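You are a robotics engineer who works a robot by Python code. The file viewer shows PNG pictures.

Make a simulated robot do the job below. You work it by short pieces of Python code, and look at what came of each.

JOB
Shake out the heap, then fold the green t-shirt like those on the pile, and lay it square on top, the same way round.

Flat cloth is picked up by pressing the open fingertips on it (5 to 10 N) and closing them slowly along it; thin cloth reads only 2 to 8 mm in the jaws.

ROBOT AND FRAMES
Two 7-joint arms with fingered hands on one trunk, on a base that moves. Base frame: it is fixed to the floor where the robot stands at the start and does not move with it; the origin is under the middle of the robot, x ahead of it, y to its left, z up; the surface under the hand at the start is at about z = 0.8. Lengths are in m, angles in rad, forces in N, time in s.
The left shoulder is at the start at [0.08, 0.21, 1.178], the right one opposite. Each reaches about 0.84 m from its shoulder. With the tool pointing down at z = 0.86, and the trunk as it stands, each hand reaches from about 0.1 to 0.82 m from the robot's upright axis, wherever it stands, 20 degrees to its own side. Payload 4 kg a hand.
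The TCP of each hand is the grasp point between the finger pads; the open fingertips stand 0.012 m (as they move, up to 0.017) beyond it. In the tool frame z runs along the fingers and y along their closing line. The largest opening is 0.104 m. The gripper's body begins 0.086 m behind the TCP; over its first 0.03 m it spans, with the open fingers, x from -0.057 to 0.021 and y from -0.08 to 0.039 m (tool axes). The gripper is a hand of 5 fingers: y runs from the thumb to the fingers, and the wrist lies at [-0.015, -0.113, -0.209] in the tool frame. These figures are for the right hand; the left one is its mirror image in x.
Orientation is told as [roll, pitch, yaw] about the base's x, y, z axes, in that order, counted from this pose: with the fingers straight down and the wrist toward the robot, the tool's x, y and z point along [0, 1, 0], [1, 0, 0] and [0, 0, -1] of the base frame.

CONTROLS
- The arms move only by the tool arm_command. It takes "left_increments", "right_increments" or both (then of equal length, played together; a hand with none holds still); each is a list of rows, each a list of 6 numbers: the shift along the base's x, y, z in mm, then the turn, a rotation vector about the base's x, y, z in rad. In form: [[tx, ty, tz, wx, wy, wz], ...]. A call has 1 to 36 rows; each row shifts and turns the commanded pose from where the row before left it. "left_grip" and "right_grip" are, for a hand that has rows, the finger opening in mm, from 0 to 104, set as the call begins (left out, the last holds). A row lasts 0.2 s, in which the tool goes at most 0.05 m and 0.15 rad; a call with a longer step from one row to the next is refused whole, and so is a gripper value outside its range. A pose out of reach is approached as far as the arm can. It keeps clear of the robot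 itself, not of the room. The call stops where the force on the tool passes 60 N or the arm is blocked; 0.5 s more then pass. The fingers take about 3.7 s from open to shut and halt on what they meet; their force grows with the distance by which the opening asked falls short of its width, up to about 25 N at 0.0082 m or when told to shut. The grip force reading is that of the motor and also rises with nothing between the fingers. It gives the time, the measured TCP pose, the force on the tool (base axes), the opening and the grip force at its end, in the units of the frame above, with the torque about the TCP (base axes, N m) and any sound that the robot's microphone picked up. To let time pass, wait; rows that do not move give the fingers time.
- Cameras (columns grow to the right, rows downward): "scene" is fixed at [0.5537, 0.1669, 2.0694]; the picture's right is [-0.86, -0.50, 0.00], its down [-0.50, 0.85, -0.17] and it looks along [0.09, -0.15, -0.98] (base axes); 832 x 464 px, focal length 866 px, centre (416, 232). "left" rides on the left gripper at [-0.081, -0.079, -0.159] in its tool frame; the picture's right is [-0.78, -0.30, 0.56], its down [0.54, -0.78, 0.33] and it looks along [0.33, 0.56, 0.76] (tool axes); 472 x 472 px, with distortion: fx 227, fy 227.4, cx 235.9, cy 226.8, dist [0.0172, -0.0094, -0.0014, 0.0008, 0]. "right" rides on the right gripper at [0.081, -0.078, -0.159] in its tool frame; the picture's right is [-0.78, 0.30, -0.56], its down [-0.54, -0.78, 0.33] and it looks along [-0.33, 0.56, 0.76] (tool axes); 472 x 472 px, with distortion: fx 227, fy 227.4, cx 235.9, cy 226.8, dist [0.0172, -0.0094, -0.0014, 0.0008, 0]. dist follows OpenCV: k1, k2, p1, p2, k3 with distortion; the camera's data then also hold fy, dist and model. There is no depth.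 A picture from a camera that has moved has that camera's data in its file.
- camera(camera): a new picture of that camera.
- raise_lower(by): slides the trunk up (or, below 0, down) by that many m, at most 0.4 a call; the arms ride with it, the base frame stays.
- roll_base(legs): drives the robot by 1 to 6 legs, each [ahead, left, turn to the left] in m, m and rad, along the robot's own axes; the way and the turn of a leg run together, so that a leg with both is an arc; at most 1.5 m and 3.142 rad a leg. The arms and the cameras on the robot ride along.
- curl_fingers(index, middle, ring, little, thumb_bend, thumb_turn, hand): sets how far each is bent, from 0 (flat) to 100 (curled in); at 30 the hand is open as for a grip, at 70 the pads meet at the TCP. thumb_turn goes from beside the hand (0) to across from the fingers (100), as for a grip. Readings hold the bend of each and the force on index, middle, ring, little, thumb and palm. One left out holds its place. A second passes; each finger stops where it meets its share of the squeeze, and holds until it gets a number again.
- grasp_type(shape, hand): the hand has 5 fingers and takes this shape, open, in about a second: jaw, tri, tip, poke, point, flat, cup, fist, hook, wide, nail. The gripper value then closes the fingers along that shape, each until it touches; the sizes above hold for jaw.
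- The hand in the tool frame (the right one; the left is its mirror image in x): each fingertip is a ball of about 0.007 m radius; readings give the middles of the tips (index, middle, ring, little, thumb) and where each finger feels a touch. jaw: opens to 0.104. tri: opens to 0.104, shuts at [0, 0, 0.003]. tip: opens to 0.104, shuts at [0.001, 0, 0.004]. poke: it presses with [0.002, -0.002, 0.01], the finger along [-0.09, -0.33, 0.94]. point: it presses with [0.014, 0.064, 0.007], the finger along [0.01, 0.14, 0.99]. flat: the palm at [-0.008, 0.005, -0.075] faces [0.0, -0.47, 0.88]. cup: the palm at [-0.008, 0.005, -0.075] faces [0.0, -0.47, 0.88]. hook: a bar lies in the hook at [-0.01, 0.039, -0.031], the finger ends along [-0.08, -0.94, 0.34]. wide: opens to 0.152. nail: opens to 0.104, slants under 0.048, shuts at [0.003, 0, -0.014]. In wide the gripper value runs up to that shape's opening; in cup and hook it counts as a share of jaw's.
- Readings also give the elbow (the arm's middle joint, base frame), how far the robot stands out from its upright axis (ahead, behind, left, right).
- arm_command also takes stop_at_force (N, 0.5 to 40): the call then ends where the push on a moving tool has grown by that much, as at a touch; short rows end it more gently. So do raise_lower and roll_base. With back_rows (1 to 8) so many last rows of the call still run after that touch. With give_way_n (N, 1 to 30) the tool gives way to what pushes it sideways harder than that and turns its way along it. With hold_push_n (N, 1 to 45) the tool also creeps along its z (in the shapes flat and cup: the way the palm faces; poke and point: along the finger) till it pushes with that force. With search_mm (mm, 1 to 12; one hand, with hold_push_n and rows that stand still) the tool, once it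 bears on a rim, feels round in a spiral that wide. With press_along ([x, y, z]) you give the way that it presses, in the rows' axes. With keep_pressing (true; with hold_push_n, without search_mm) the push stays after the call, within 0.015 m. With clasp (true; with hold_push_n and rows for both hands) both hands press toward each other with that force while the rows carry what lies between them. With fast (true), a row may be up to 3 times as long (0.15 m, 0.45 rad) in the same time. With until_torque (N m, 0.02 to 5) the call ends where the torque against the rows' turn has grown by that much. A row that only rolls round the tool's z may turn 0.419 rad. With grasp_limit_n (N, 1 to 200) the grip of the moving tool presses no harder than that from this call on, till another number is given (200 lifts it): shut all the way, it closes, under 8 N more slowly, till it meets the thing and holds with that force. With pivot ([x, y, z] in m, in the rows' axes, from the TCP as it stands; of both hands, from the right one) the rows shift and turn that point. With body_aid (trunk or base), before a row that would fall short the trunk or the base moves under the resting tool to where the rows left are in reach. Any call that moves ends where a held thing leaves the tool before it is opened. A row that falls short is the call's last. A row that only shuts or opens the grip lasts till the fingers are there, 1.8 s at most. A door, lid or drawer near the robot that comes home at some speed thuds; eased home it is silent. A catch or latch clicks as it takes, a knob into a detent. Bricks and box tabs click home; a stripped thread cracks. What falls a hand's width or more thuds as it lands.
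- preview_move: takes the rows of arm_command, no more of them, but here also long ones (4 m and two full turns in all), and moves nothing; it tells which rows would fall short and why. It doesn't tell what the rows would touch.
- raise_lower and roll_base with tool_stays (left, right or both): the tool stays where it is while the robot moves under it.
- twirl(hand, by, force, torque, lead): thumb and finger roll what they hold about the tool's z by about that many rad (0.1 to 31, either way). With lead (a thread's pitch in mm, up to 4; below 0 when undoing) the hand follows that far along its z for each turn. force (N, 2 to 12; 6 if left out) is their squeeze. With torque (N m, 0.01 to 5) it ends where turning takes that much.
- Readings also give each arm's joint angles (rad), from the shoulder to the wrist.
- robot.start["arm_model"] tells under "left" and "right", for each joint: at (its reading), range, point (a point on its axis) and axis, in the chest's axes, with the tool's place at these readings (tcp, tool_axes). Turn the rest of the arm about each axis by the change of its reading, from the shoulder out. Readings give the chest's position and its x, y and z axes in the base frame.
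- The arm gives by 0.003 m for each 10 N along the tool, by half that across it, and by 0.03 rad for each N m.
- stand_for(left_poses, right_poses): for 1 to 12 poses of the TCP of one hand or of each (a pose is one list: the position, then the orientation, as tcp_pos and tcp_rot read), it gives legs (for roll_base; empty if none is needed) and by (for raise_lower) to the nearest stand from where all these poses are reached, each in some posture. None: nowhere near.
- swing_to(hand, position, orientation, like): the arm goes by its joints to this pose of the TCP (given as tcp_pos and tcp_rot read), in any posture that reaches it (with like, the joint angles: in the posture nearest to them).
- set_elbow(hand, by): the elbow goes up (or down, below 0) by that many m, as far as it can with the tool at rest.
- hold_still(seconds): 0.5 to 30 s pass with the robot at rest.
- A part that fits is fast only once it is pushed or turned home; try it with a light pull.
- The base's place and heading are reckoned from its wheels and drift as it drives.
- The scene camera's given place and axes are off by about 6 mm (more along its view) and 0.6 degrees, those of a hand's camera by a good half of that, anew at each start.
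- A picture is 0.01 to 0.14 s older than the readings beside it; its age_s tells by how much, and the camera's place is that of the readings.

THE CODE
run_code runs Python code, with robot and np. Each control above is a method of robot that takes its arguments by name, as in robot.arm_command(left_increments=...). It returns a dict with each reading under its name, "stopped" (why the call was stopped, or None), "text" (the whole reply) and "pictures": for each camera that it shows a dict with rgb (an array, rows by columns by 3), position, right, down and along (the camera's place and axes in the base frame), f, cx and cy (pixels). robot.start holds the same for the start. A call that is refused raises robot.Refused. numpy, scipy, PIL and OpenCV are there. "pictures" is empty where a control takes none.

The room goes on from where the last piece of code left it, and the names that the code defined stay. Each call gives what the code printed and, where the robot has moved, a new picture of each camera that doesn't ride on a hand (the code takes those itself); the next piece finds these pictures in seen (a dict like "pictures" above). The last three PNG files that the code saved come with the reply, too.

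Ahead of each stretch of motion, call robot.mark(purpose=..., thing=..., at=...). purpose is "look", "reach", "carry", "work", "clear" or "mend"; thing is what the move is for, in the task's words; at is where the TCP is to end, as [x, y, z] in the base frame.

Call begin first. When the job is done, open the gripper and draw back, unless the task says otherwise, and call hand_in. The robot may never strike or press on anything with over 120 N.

Request:
begin()

```text
The code runs in /workdir/runs/start0.
clock: 0.0
left_tcp_pos: [0.5184, 0.2881, 1.1493]
left_tcp_rot: [0.0, 0.002, 0.003]
left_contact_force: [0.0, 0.0, 0.0]
left_torque: [0.0, 0.0, 0.0]
left_finger_gap: 0.1037
left_grip_force: 0.0
left_shape: jaw
left_bend: [30.0, 30.0, 30.0, 30.0, 30.0, 97.0]
left_finger forces: [0.1, 0.0, 0.0, 0.1, 0.0, 0.0]
left_fingertips: [[-0.0065, 0.0581, 0.0032], [0.0107, 0.0594, 0.0039], [0.0278, 0.0602, -0.0003], [0.0427, 0.0572, -0.0193], [-0.0005, -0.0592, 0.0025]]
left_joint angles: [0.984, 1.6, -0.892, 1.639, 1.26, -1.709, 0.532]
left_elbow: [0.233, 0.469, 1.174]
right_tcp_pos: [0.59, -0.1533, 1.0883]
right_tcp_rot: [0.0, 0.002, 0.0]
right_contact_force: [0.0, 0.0, 0.0]
right_torque: [0.0, 0.0, 0.0]
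right_finger_gap: 0.1037
right_grip_force: 0.0
right_shape: jaw
right_bend: [30.0, 30.0, 30.0, 30.0, 30.0, 97.0]
right_finger forces: [0.1, 0.0, 0.1, 0.0, 0.0, 0.1]
right_fingertips: [[0.0057, 0.0585, 0.0026], [-0.0114, 0.059, 0.0045], [-0.028, 0.059, -0.0004], [-0.0426, 0.0571, -0.0197], [-0.0003, -0.0587, 0.0021]]
right_joint angles: [0.506, 1.429, -0.939, 1.492, 0.859, -1.707, 0.682]
right_elbow: [0.331, -0.367, 1.124]
trunk travel left (down, up): [-0.553, 0.287]
robot x, y, heading: [-0.001, 0.0014, 0.003]
stands out: [0.67, 0.27, 0.54, 0.44]
chest position: [0.0035, 0.0006, 1.1778]
chest axes: [[1.0, 0.0, -0.003], [0.0, 1.0, -0.0005], [0.003, 0.0005, 1.0]]
at 0 s; pictures: scene
```

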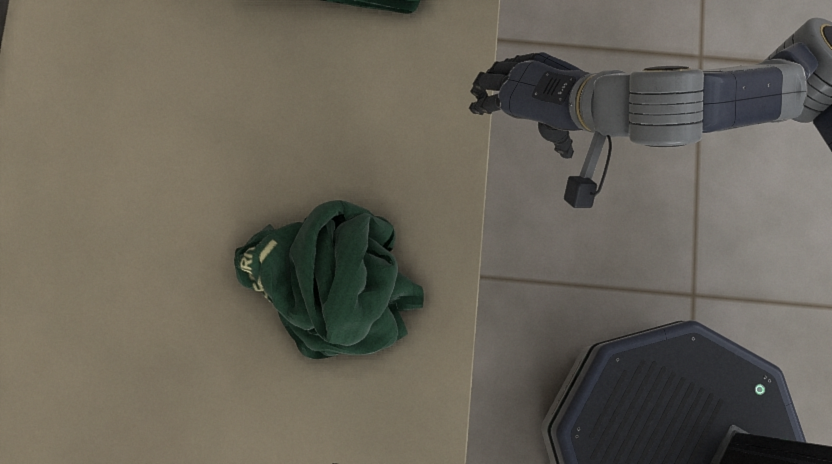

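```python
from PIL import Image
import json
print(robot.start.keys())
for k,v in robot.start.items():
    if k not in('pictures','text'): print(k, v)
P={}
for c in ['scene','left','right']:
    r=robot.camera(camera=c)
    p=r['pictures'][c]; P[c]=p
    print(c,{k:v for k,v in p.items() if k!='rgb'})
    im=Image.fromarray(p['rgb']); im=im.resize((im.width*2,im.height*2),Image.LANCZOS); im.save(f'{c}0.png')
```

```text
dict_keys(['stopped', 'text', 'clock', 'left_tcp_pos', 'left_tcp_rot', 'left_contact_force', 'left_torque', 'left_finger_gap', 'left_grip_force', 'left_shape', 'left_bend', 'left_finger forces', 'left_fingertips', 'left_joint angles', 'left_elbow', 'right_tcp_pos', 'right_tcp_rot', 'right_contact_force', 'right_torque', 'right_finger_gap', 'right_grip_force', 'right_shape', 'right_bend', 'right_finger forces', 'right_fingertips', 'right_joint angles', 'right_elbow', 'trunk travel left (down, up)', 'robot x, y, heading', 'stands out', 'chest position', 'chest axes', 'pictures', 'arm_model'])
stopped None
clock 0.0
left_tcp_pos [0.5184, 0.2881, 1.1493]
left_tcp_rot [0.0, 0.002, 0.003]
left_contact_force [0.0, 0.0, 0.0]
left_torque [0.0, 0.0, 0.0]
left_finger_gap 0.1037
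left_grip_force 0.0
left_shape jaw
left_bend [30.0, 30.0, 30.0, 30.0, 30.0, 97.0]
left_finger forces [0.1, 0.0, 0.0, 0.1, 0.0, 0.0]
left_fingertips [[-0.0065, 0.0581, 0.0032], [0.0107, 0.0594, 0.0039], [0.0278, 0.0602, -0.0003], [0.0427, 0.0572, -0.0193], [-0.0005, -0.0592, 0.0025]]
left_joint angles [0.984, 1.6, -0.892, 1.639, 1.26, -1.709, 0.532]
left_elbow [0.233, 0.469, 1.174]
right_tcp_pos [0.59, -0.1533, 1.0883]
right_tcp_rot [0.0, 0.002, 0.0]
right_contact_force [0.0, 0.0, 0.0]
right_torque [0.0, 0.0, 0.0]
right_finger_gap 0.1037
right_grip_force 0.0
right_shape jaw
right_bend [30.0, 30.0, 30.0, 30.0, 30.0, 97.0]
right_finger forces [0.1, 0.0, 0.1, 0.0, 0.0, 0.1]
right_fingertips [[0.0057, 0.0585, 0.0026], [-0.0114, 0.059, 0.0045], [-0.028, 0.059, -0.0004], [-0.0426, 0.0571, -0.0197], [-0.0003, -0.0587, 0.0021]]
right_joint angles [0.506, 1.429, -0.939, 1.492, 0.859, -1.707, 0.682]
right_elbow [0.331, -0.367, 1.124]
trunk travel left (down, up) [-0.553, 0.287]
robot x, y, heading [-0.001, 0.0014, 0.003]
stands out [0.67, 0.27, 0.54, 0.44]
chest position [0.0035, 0.0006, 1.1778]
chest axes [[1.0, 0.0, -0.003], [0.0, 1.0, -0.0005], [0.003, 0.0005, 1.0]]
arm_model {'left': {'at': [0.98419, 1.60117, -0.89239, 1.63799, 1.26048, -1.70833, 0.53285], 'range': [[-1.8675, 1.8675], [-1.15192, 2.16421], [-2.56563, 2.56563], [0.03491, 2.56563], [-2.86234, 2.86234], [-2.00713, 2.00713], [-3.00197, 3.00197]], 'point': [[0.0763, 0.2094, 0.0704], [0.0765, 0.2094, 0.0004], [0.1263, 0.2844, 0.0033], [0.2297, 0.4681, -0.0024], [0.2752, 0.4039, 0.0561], [0.3971, 0.3015, 0.1837], [0.4394, 0.3017, 0.128]], 'axis': [[-0.003, -0.0005, 1.0], [0.8328, -0.5535, 0.0022], [-0.5531, -0.8325, -0.0323], [0.538, -0.3273, -0.7768], [-0.5975, 0.502, -0.6253], [-0.4019, -0.8623, -0.3082], [-0.6054, -0.0023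, 0.7959]], 'slides': [False, False, False, False, False, False, False], 'tcp': [0.5115, 0.287, -0.0251], 'tool_axes': [[-0.0028, 1.0, 0.0007], [1.0, 0.0028, 0.0046], [0.0046, 0.0007, -1.0]]}, 'right': {'at': [0.5058, 1.42873, -0.93829, 1.49278, 0.85818, -1.7078, 0.68277], 'range': [[-1.8675, 1.8675], [-1.15192, 2.16421], [-2.56563, 2.56563], [0.03491, 2.56563], [-2.86234, 2.86234], [-2.00713, 2.00713], [-3.00197, 3.00197]], 'point': [[0.0763, -0.2106, 0.0702], [0.0765, -0.2106, 0.0002], [0.1545, -0.2537, -0.0123], [0.3272, -0.3677, -0.0533], [0.3613, -0.2971, 0.0055], [0.4691, -0.1695, 0.1227], [0.5115, -0.1695, 0.067]], 'axis': [[0.003, 0.0005, -1.0], [-0.4845, -0.8748, -0.0019], [0.8664, -0.4796, -0.1393], [-0.1889, -0.5729, 0.7976], [0.5284, 0.6253, 0.5743], [0.5028, -0.7755, 0.3818], [0.6056, 0.0009, -0.7958]], 'slides': [False, False, False, False, False, False, False], 'tcp': [0.5836, -0.1544, -0.086], 'tool_axes': [[-0.0009, 1.0, 0.0005], [1.0, 0.0009, 0.0047], [0.0047, 0.0005, -1.0]]}}
scene {'position': array([0.5537, 0.1669, 2.0694]), 'right': array([-0.8641, -0.5033,  0.    ]), 'down': array([-0.4958,  0.8511, -0.173 ]), 'along': array([ 0.0871, -0.1495, -0.9849]), 'f': 865.8, 'cx': 416.0, 'cy': 232.0, 'age_s': 0.05}
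left {'position': array([0.4412, 0.2061, 1.3077]), 'right': array([-0.2957, -0.7768, -0.556 ]), 'down': array([-0.7791,  0.5329, -0.3303]), 'along': array([ 0.5529,  0.3356, -0.7627]), 'f': 227.0, 'cx': 235.9, 'cy': 226.8, 'fy': 227.4, 'dist': array([ 0.0172, -0.0094, -0.0014,  0.0008,  0.    ]), 'model': 'radial', 'age_s': 0.037}
right {'position': array([ 0.5124, -0.0725,  1.2463]), 'right': array([ 0.2979, -0.7758,  0.5563]), 'down': array([-0.7774, -0.5353, -0.3303]), 'along': array([ 0.5541, -0.334 , -0.7626]), 'f': 227.0, 'cx': 235.9, 'cy': 226.8, 'fy': 227.4, 'dist': array([ 0.0172, -0.0094, -0.0014,  0.0008,  0.    ]), 'model': 'radial', 'age_s': 0.024}
at 0 s; pictures: scene0.png, left0.png, right0.png
```

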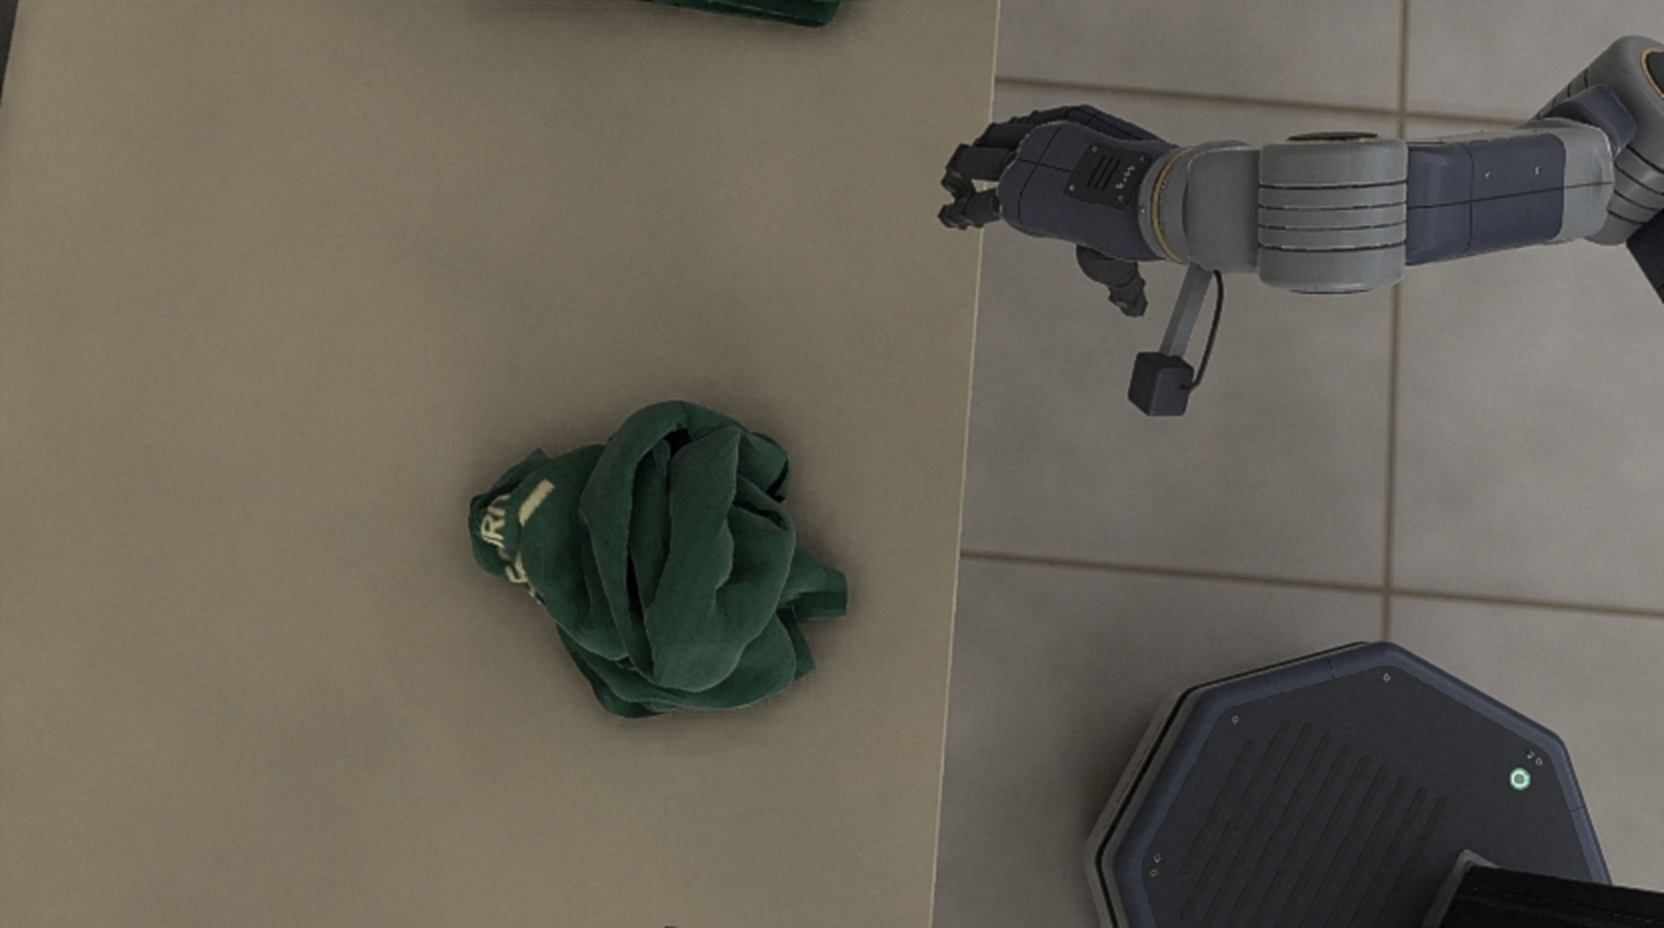

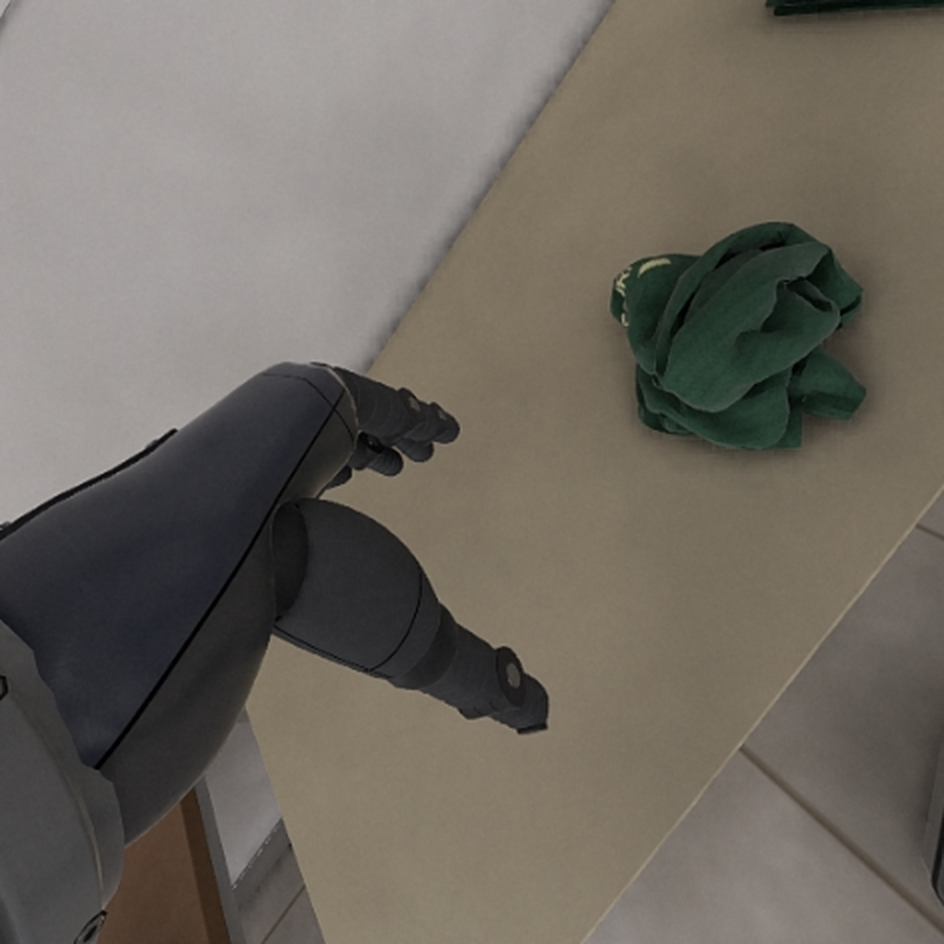

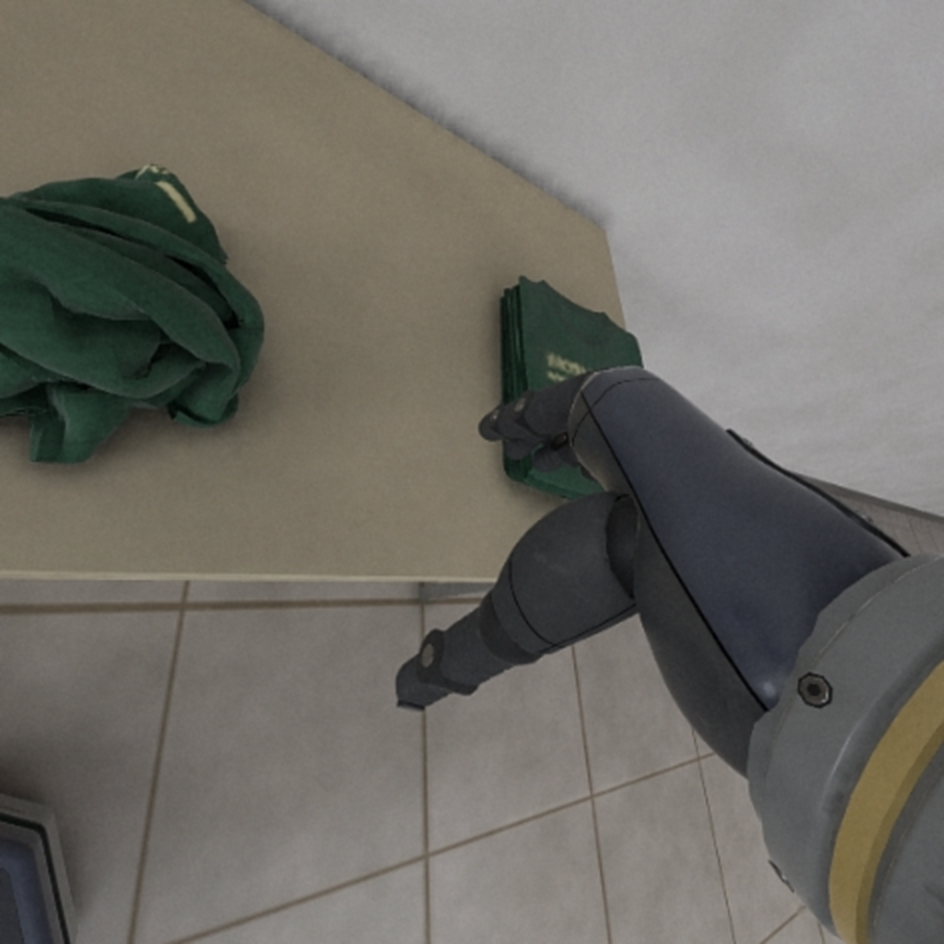

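```python
import cv2
from PIL import ImageDraw
def ray(p,u,v):
    fx=p['f']; fy=p.get('fy',fx)
    if 'dist' in p:
        K=np.array([[fx,0,p['cx']],[0,fy,p['cy']],[0,0,1]])
        x,y=cv2.undistortPoints(np.array([[[u,v]]],float),K,np.array(p['dist']))[0,0]
    else:
        x,y=(u-p['cx'])/fx,(v-p['cy'])/fy
    d=np.array(p['right'])*x+np.array(p['down'])*y+np.array(p['along'])
    return np.array(p['position']),d/np.linalg.norm(d)
def onz(p,u,v,z=0.8):
    o,d=ray(p,u,v); return o+d*(z-o[2])/d[2]
def proj(p,X):
    X=np.asarray(X,float); D=X-np.array(p['position'])
    zc=D@np.array(p['along']); x=D@np.array(p['right'])/zc; y=D@np.array(p['down'])/zc
    if 'dist' in p:
        k1,k2,p1,p2,k3=p['dist']; r2=x*x+y*y
        f=1+k1*r2+k2*r2**2+k3*r2**3
        x,y=x*f+2*p1*x*y+p2*(r2+2*x*x), y*f+p1*(r2+2*y*y)+2*p2*x*y
        bad=(r2>3)|(zc<=0)
    else: bad=zc<=0
    u=p['f']*x+p['cx']; v=p.get('fy',p['f'])*y+p['cy']
    u=np.where(bad,-1e4,u); v=np.where(bad,-1e4,v)
    return np.stack([u,v],-1)
def tri(obs):
    A=np.zeros((3,3));b=np.zeros(3)
    for p,u,v in obs:
        o,d=ray(p,u,v); M=np.eye(3)-np.outer(d,d); A+=M;b+=M@o
    X=np.linalg.solve(A,b)
    return X,[np.round(proj(p,X)-np.array([u,v]),1) for p,u,v in obs]
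s,l,r_=P['scene'],P['left'],P['right']
print('print bar',tri([(s,536/2,501/2),(l,655/2,264/2),(r_,176/2,200/2)]))
print('tip',tri([(s,846/2,614/2),(l,852/2,417/2),(r_,31/2,461/2)]))
for z in (0.78,0.8,0.82):
    print(z)
    print(' scene edge',onz(s,1000/2,0,z),onz(s,930/2,927/2,z), 'far',onz(s,18/2,0,z),onz(s,0,108/2,z))
    print(' left edge',onz(l,580/2,943/2,z),onz(l,943/2,490/2,z),'far',onz(l,615/2,0,z),onz(l,370/2,372/2,z),'end',onz(l,245/2,710/2,z),onz(l,326/2,943/2,z))
    print(' right edge',onz(r_,0,576/2,z),onz(r_,495/2,579/2,z),'far',onz(r_,245/2,0,z),onz(r_,606/2,230/2,z),'end',onz(r_,626/2,330/2,z))
```

```text
print bar (array([0.82330118, 0.1095648 , 0.87821361]), [array([ 1.4, -1.5]), array([-1.,  1.]), array([ 0.2, -0.6])])
tip (array([0.59752956, 0.06325617, 0.8087364 ]), [array([ 2.8, -0.7]), array([-3., -0.]), array([ 0.4, -0.1])])
0.78
 scene edge [ 0.74070548 -0.41888977  0.78      ] [0.43569329 0.22890328 0.78      ] far [ 1.41393238 -0.0267649   0.78      ] [1.37435477 0.05464066 0.78      ]
 left edge [0.29201771 0.51204177 0.78      ] [0.51335429 0.04335728 0.78      ] far [ 1.50329811 -0.16662972  0.78      ] [1.13254868 0.5835408  0.78      ] end [0.64720873 1.00907406 0.78      ] [0.33488912 0.85661178 0.78      ]
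 right edge [0.52427606 0.03358767 0.78      ] [ 0.71297701 -0.36695401  0.78      ] far [1.28023681 0.30642874 0.78      ] [ 1.59892584 -0.39220309  0.78      ] end [ 1.34367001 -0.50644396  0.78      ]
0.8
 scene edge [ 0.73780482 -0.40980353  0.8       ] [0.4375237  0.22794154 0.8       ] far [ 1.40058924 -0.02376094  0.8       ] [1.36162552 0.05638192 0.8       ]
 left edge [0.29767177 0.50044648 0.8       ] [0.51061962 0.04952528 0.8       ] far [ 1.46304425 -0.15250314  0.8       ] [1.10634634 0.56923568 0.8       ] end [0.63940093 0.97864108 0.8       ] [0.33891834 0.83195717 0.8       ]
 right edge [0.52376669 0.02903748 0.8       ] [ 0.70437409 -0.35432463  0.8       ] far [1.24730364 0.29017617 0.8       ] [ 1.55232384 -0.37849075  0.8       ] end [ 1.30801614 -0.48783174  0.8       ]
0.82
 scene edge [ 0.73490416 -0.40071729  0.82      ] [0.43935412 0.22697981 0.82      ] far [ 1.3872461  -0.02075699  0.82      ] [1.34889627 0.05812319 0.82      ]
 left edge [0.30332582 0.48885119 0.82      ] [0.50788495 0.05569328 0.82      ] far [ 1.42279039 -0.13837657  0.82      ] [1.080144   0.55493055 0.82      ] end [0.63159313 0.94820811 0.82      ] [0.34294755 0.80730256 0.82      ]
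 right edge [0.52325731 0.0244873  0.82      ] [ 0.69577117 -0.34169525  0.82      ] far [1.21437047 0.27392359 0.82      ] [ 1.50572183 -0.36477842  0.82      ] end [ 1.27236227 -0.46921952  0.82      ]
at 0 s; pictures: none, as the robot has not moved
```

```python
TH=np.radians(25.2)
Ua=np.array([np.cos(TH),np.sin(TH),0]); Va=np.array([-np.sin(TH),np.cos(TH),0]); Za=np.array([0,0,1.])
def T2B(u,v,z): return Ua*u+Va*v+Za*z
def B2T(X): X=np.asarray(X); return np.array([X@Ua,X@Va,X@Za]).T
def top(p,z=0.8,ur=(0.4,1.3),vr=(-1.05,0.65),res=0.001,grid=0.1,gain=1.0,gamma=1.0):
    us=np.arange(ur[1],ur[0],-res); vs=np.arange(vr[1],vr[0],-res)
    UU,VV=np.meshgrid(us,vs,indexing='ij')
    X=UU[...,None]*Ua+VV[...,None]*Va+Za*z
    uv=proj(p,X).astype(np.float32)
    im=cv2.remap(p['rgb'],uv[...,0],uv[...,1],cv2.INTER_CUBIC)
    im=(255*np.clip(gain*(im/255.)**gamma,0,1)).astype(np.uint8)
    im=Image.fromarray(im); d=ImageDraw.Draw(im,'RGBA')
    if grid:
        for u in np.arange(np.ceil(ur[0]/grid)*grid,ur[1],grid):
            y=(ur[1]-u)/res; d.line([(0,y),(im.width,y)],fill=(255,255,0,50)); d.text((2,y),f'{u:.2f}',fill=(255,255,0,255))
        for v in np.arange(np.ceil(vr[0]/grid)*grid,vr[1],grid):
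            x=(vr[1]-v)/res; d.line([(x,0),(x,im.height)],fill=(255,255,0,50)); d.text((x+2,2),f'{v:.2f}',fill=(255,255,0,255))
    return im
top(s,gamma=0.7).save('a.png')
top(r_,z=0.84,ur=(0.45,1.15),vr=(-1.1,-0.4),res=0.0007,gamma=0.6).save('b.png')
top(s,z=0.85,ur=(0.5,0.95),vr=(-0.42,0.0),res=0.0004,grid=0.05,gamma=0.55).save('c.png')
```

```text
at 0 s; pictures: a.png, b.png, c.png
```

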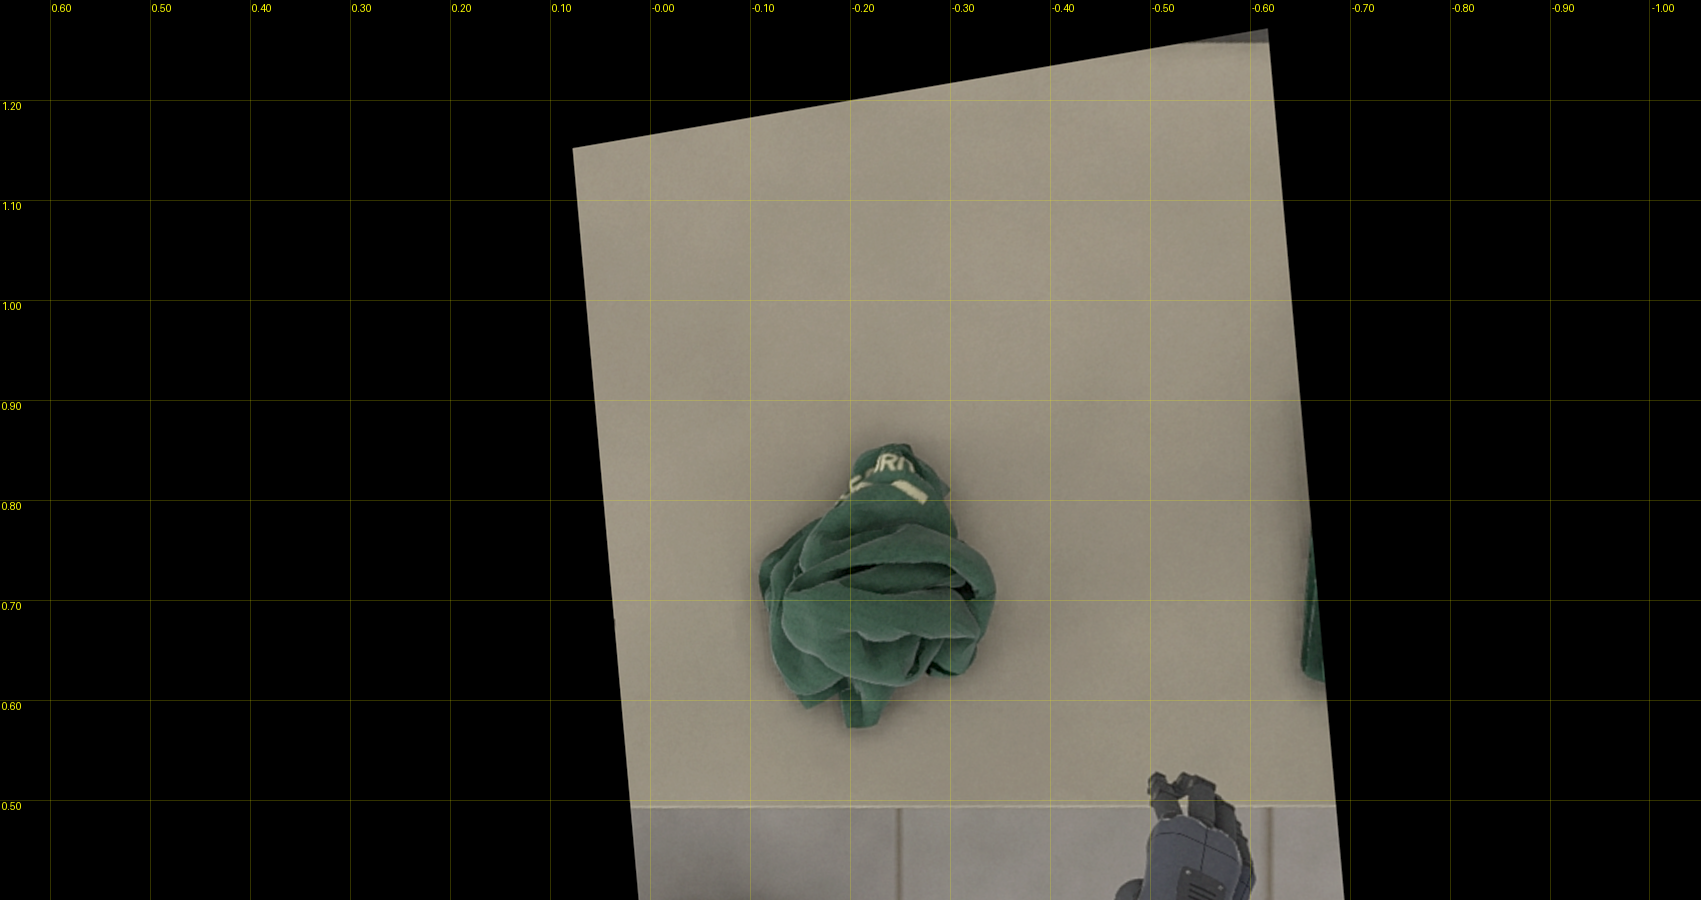

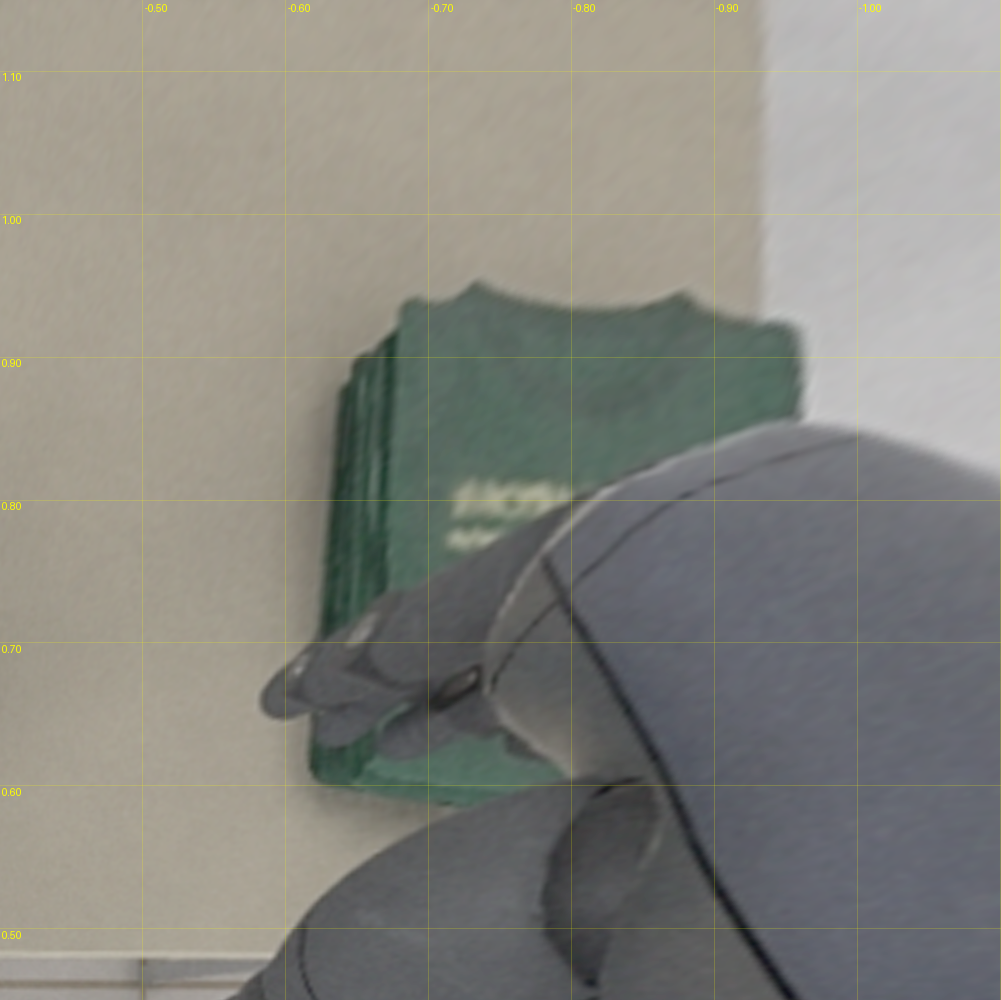

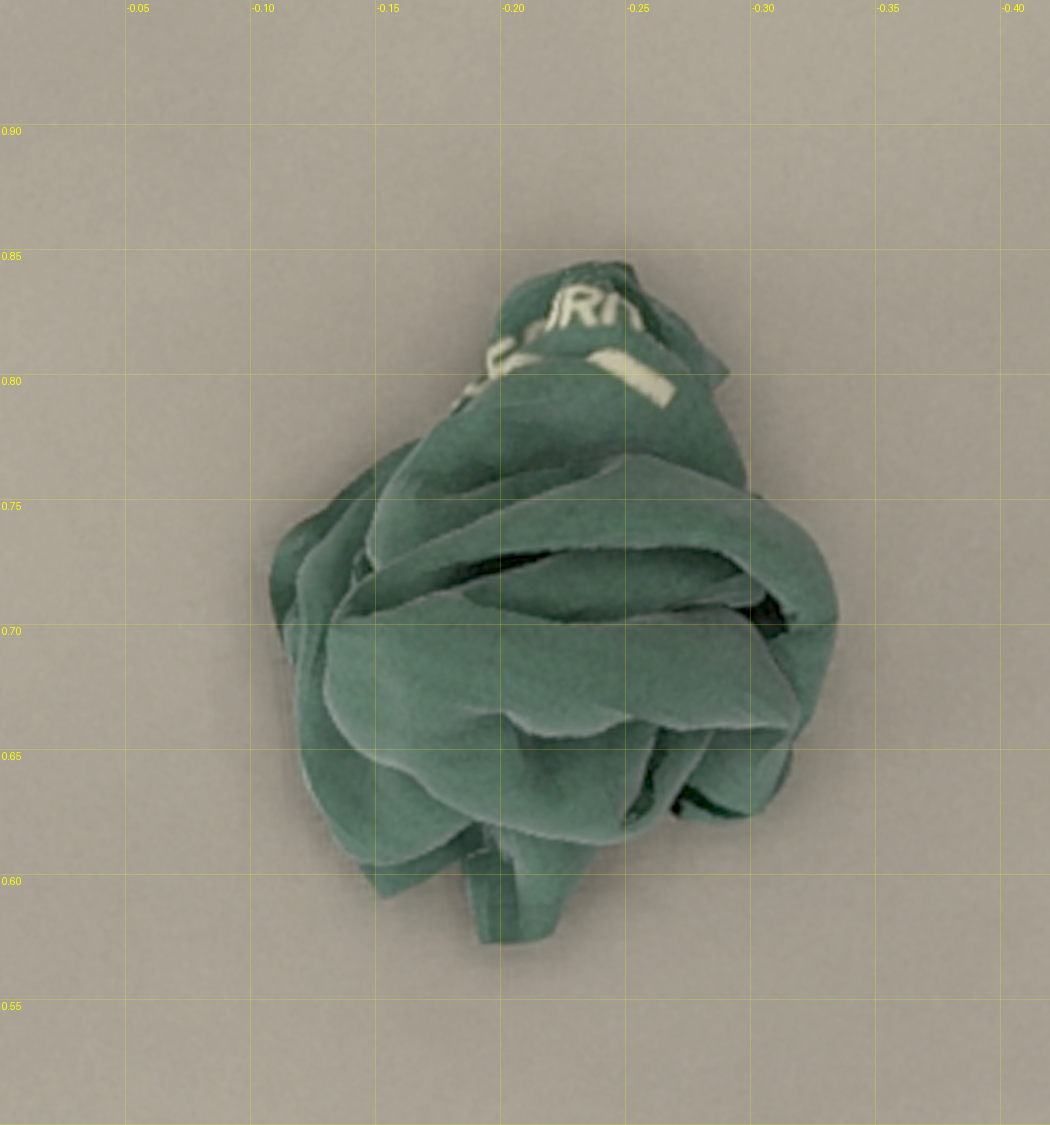

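```python
def shot(c,n=6):
    acc=None
    for i in range(n):
        p=robot.camera(camera=c)['pictures'][c]
        acc=p['rgb'].astype(float) if acc is None else acc+p['rgb']
    p=dict(p); p['f32']=acc/n; p['rgb']=np.clip(acc/n+.5,0,255).astype(np.uint8); return p
def crop(p,box,sc=6,gamma=0.6,gain=1.2,ticks=20):
    a=p.get('f32',p['rgb']).astype(np.float32)[box[1]:box[3],box[0]:box[2]]/255
    a=cv2.resize(a,None,fx=sc,fy=sc,interpolation=cv2.INTER_CUBIC)
    im=Image.fromarray((255*np.clip(gain*np.clip(a,0,1)**gamma,0,1)).astype(np.uint8)); d=ImageDraw.Draw(im)
    if ticks:
        for x in range((box[0]//ticks+1)*ticks,box[2],ticks):
            X=(x-box[0]+.5)*sc; d.line([(X,0),(X,6)],fill=(255,255,0)); d.text((X+2,6),str(x),fill=(255,255,0))
        for y in range((box[1]//ticks+1)*ticks,box[3],ticks):
            Y=(y-box[1]+.5)*sc; d.line([(0,Y),(6,Y)],fill=(255,255,0)); d.text((8,Y-4),str(y),fill=(255,255,0))
    return im
import time
t=time.time()
s,l,r_=shot('scene'),shot('left'),shot('right')
print(time.time()-t)
s0,l0,r0=s,l,r_
crop(s,(225,190,435,370),6,0.7,1.9).save('a.png')
crop(l,(295,100,445,235),8,0.7,1.9).save('b.png')
crop(r_,(0,70,145,245),7,0.7,1.9).save('c.png')
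```

```text
7.530860900878906
at 0 s; pictures: a.png, b.png, c.png
```

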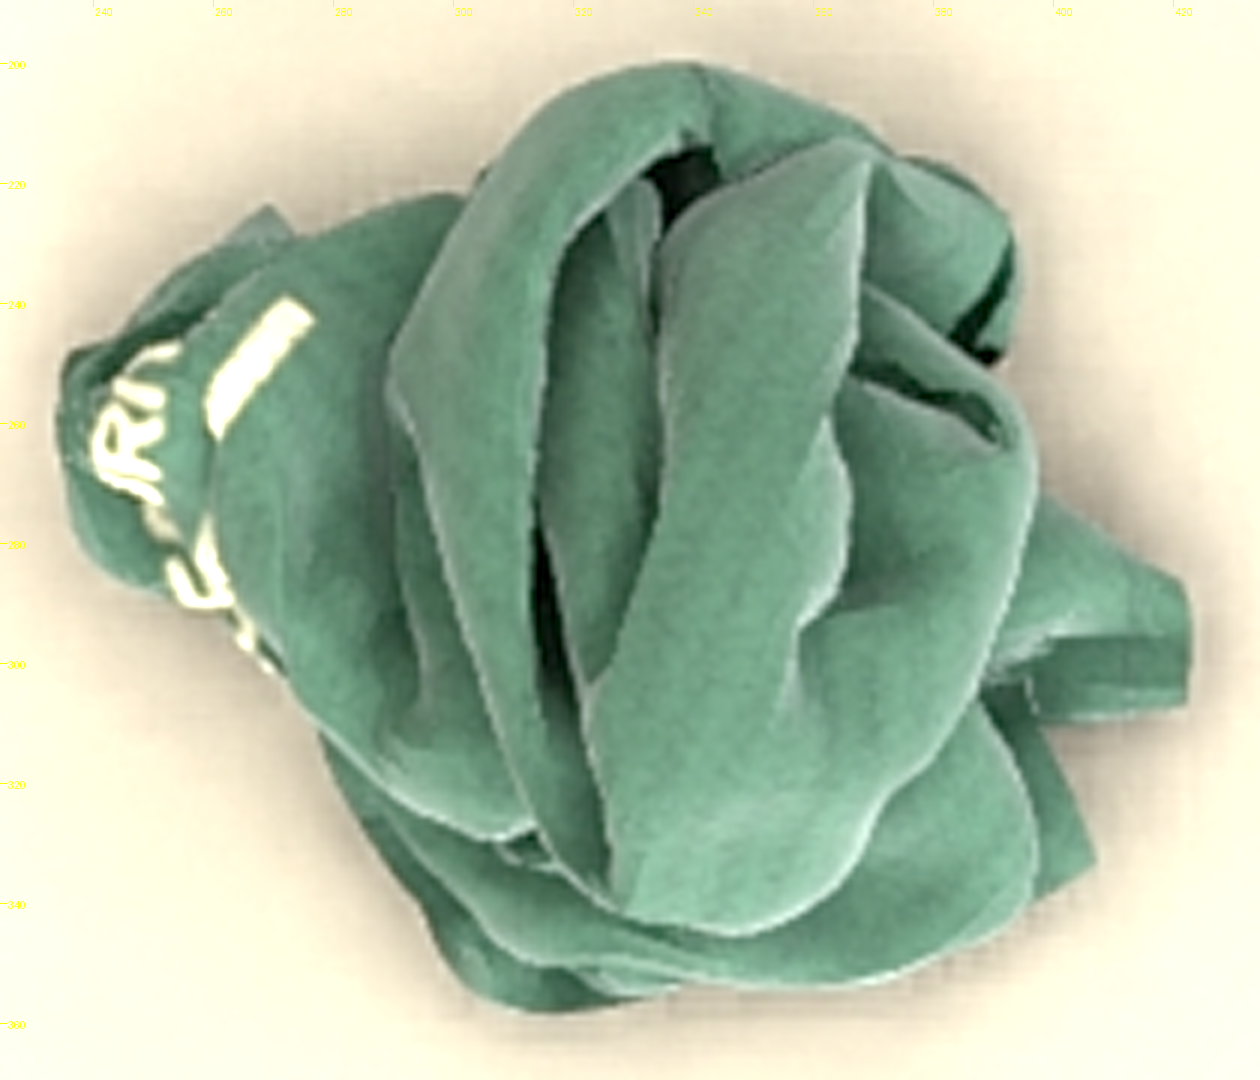

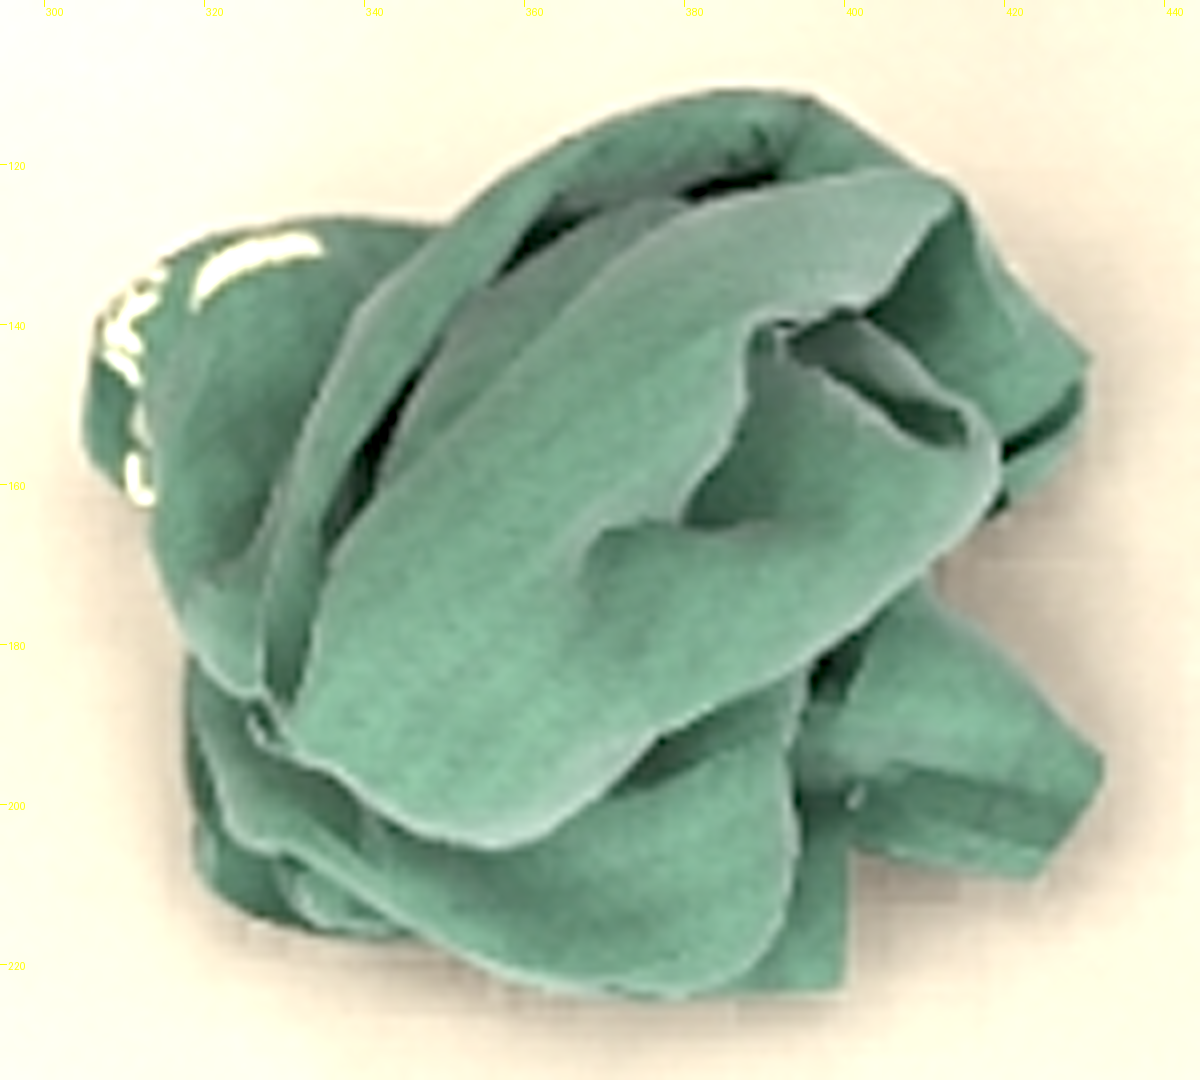

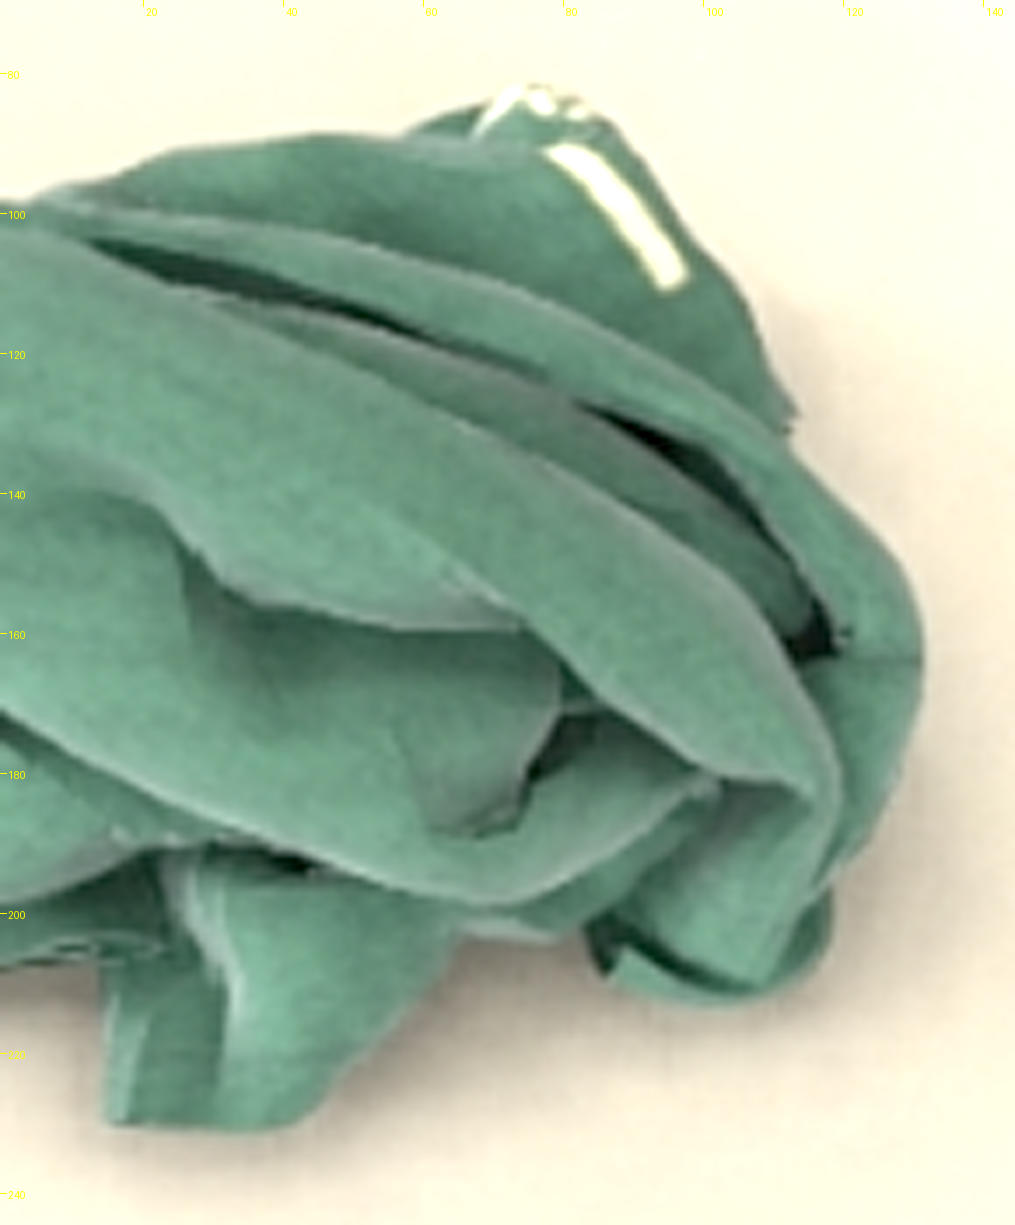

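```python
from scipy.spatial.transform import Rotation as Rot, Slerp
from scipy.interpolate import CubicSpline, PchipInterpolator
R0=np.array([[0,1,0],[1,0,0],[0,0,-1.]]).T
def Rrpy(rpy): return Rot.from_euler('xyz',rpy).as_matrix()@R0
def rpyR(R): return Rot.from_matrix(R@R0.T).as_euler('xyz')
def RT(yaw=0,pitch=0,roll=0):
    # degrees, table frame; pitch>0: fingers lean forward (away from wrist); roll about hand's forward axis
    return Rot.from_euler('z',TH+np.radians(yaw)).as_matrix()@Rot.from_euler('y',-np.radians(pitch)).as_matrix()@Rot.from_euler('x',np.radians(roll)).as_matrix()@R0
S=dict(robot.start)
def upd(r):
    for k,v in r.items():
        if k!='pictures': S[k]=v
    return r
def pose(h): return np.array(S[h+'_tcp_pos'],float),Rrpy(S[h+'_tcp_rot'])
def st(extra=False):
    print('t',S['clock'],'stopped',S.get('stopped'),'base',np.round(B2T([S['robot x, y, heading'][0],S['robot x, y, heading'][1],0])[:2],3),round(np.degrees(S['robot x, y, heading'][2]-TH),1),'chest z',S['chest position'][2])
    for h in('left','right'):
        p,R=pose(h); e=Rot.from_matrix(Rot.from_euler('z',-TH).as_matrix()@R@R0.T).as_euler('xyz',degrees=True)
        print(' ',h,'UVZ',np.round(B2T(p),4),'yaw,pitch,roll',np.round([e[2],-e[1],e[0]],1),'F',np.round(B2T(S[h+'_contact_force']),1),'gap',S[h+'_finger_gap'],'gf',S[h+'_grip_force'],S[h+'_finger forces'],'elb',np.round(B2T(S[h+'_elbow']),2))
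        if extra: print('    q',S[h+'_joint angles'],'tips',S[h+'_fingertips'])
def curve(h,wps,start=None,n=400):
    # wps: list of (UVZ, R or None); returns dense path (pos,Rot) and cost length
    p0,Rs=start if start is not None else pose(h)
    Ps=[p0];Rl=[Rs]
    for w in wps:
        Ps.append(T2B(*w[0])); Rl.append(w[1] if len(w)>1 and w[1] is not None else Rl[-1])
    return np.array(Ps),Rot.from_matrix(np.array(Rl))
def plan(L=None,R=None,v=0.04,w=0.11,ease=True,nmin=2,smooth=True,starts=None):
    C={h:curve(h,x,(starts or {}).get(h)) for h,x in(('left',L),('right',R)) if x}
    m=len(next(iter(C.values()))[0]); assert all(len(c[0])==m for c in C.values())
    seg=np.full(m-1,1e-3)
    for Ps,Rs in C.values():
        seg=np.maximum(seg,np.maximum(np.linalg.norm(np.diff(Ps,axis=0),axis=1)/v,(Rs[1:]*Rs[:-1].inv()).magnitude()/w))
    kn=np.r_[0,np.cumsum(seg)]
    F={h:((PchipInterpolator(kn,Ps) if smooth and m>2 else (lambda t,Ps=Ps:np.stack([np.interp(t,kn,Ps[:,i]) for i in range(3)],-1))),Slerp(kn,Rs)) for h,(Ps,Rs) in C.items()}
    tt=np.linspace(0,kn[-1],600); c=np.full(599,1e-6)
    for fp,fr in F.values():
        Rr=fr(tt); c=np.maximum(c,np.maximum(np.linalg.norm(np.diff(fp(tt),axis=0),axis=1)/v,(Rr[1:]*Rr[:-1].inv()).magnitude()/w))
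    cs=np.r_[0,np.cumsum(c)]; tot=cs[-1]
    n=max(nmin,int(np.ceil(tot+(1.6 if ease else 0))))
    wt=np.ones(n)
    if ease and n>=4: wt[0]=wt[-1]=0.4; wt[1]=wt[-2]=0.8
    t=np.clip(np.interp(np.r_[0,np.cumsum(wt)]/wt.sum()*tot,cs,tt),0,kn[-1])
    out={}
    for h,(fp,fr) in F.items():
        Pp=fp(t);Rr=fr(t)
        out[h+'_increments']=np.c_[np.diff(Pp,axis=0)*1000,(Rr[1:]*Rr[:-1].inv()).as_rotvec()].tolist()
    return out
def prev(pl):
    r=robot.preview_move(**pl); print('PREVIEW',r['text'][:700]); return r
def run(pl,**kw):
    n=len(next(iter(pl.values()))); t=time.time()
    k=int(np.ceil(n/36)); step=int(np.ceil(n/k))
    for i in range(0,n,step):
        r=upd(robot.arm_command(**{a:b[i:i+step] for a,b in pl.items()},**kw))
        if r['stopped']: break
    print('rows',n,'wall',round(time.time()-t,1),'|',r['text'].split('clock')[0][:400].strip()); return r
def go(L=None,R=None,v=0.04,w=0.11,ease=True,nmin=2,smooth=True,**kw):
    return run(plan(L,R,v,w,ease,nmin,smooth),**kw)
def mark(purpose,thing,uvz): robot.mark(purpose=purpose,thing=thing,at=[float(x) for x in T2B(*uvz)])
st()
for z in(0.2,0.3,0.4):
    print(z,[np.round(onz(s,u/2,v/2,z)[:2],3) for u,v in[(1100,858),(1190,690),(1385,643),(1560,742)]])
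print('column',[np.round(onz(s,1460/2,850/2,z),3) for z in(0.2,0.3,0.4)])
print('tip',B2T(tri([(s,422,307),(l,423.5,209),(r_,14.5,230)])[0]),B2T(tri([(s,421.5,287),(l,432,194),(r_,42,230)])[0]))
print('corner',B2T(tri([(s,407,332.5),(l,400,223)])[0]))
print('top',B2T(tri([(s,369,216),(l,413,123),(r_,118,180)])[0]))
crop(r_,(235,125,335,260),8,0.7,1.9).save('a.png')
crop(s,(300,0,440,30),8,0.7,1.9).save('b.png')
crop(l,(370,0,472,25),10,0.7,1.9).save('c.png')
```

```text
t 0.0 stopped None base [-0.     0.002] -25.0 chest z 1.1778
  left UVZ [0.5917 0.04   1.1493] yaw,pitch,roll [-25.   -0.1   0. ] F [0. 0. 0.] gap 0.1037 gf 0.0 [0.1, 0.0, 0.0, 0.1, 0.0, 0.0] elb [0.41 0.33 1.17]
  right UVZ [ 0.4686 -0.3899  1.0883] yaw,pitch,roll [-25.2  -0.1   0. ] F [0. 0. 0.] gap 0.1037 gf 0.0 [0.1, 0.0, 0.1, 0.0, 0.0, 0.1] elb [ 0.14 -0.47  1.12]
0.2 [array([0.263, 0.105]), array([ 0.264, -0.097]), array([ 0.106, -0.247]), array([-0.103, -0.247])]
0.3 [array([0.278, 0.109]), array([ 0.279, -0.083]), array([ 0.13 , -0.225]), array([-0.068, -0.225])]
0.4 [array([0.294, 0.112]), array([ 0.295, -0.069]), array([ 0.154, -0.203]), array([-0.033, -0.203])]
column [array([-0.061, -0.093,  0.2  ]), array([-0.029, -0.079,  0.3  ]), array([ 0.004, -0.065,  0.4  ])]
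tip [ 0.56951814 -0.19612541  0.80641895] [ 0.57316855 -0.22614795  0.80872149]
corner [ 0.58903464 -0.1599514   0.78983428]
top [ 0.65652426 -0.31360649  0.86788285]
at 0 s; pictures: a.png, b.png, c.png
```

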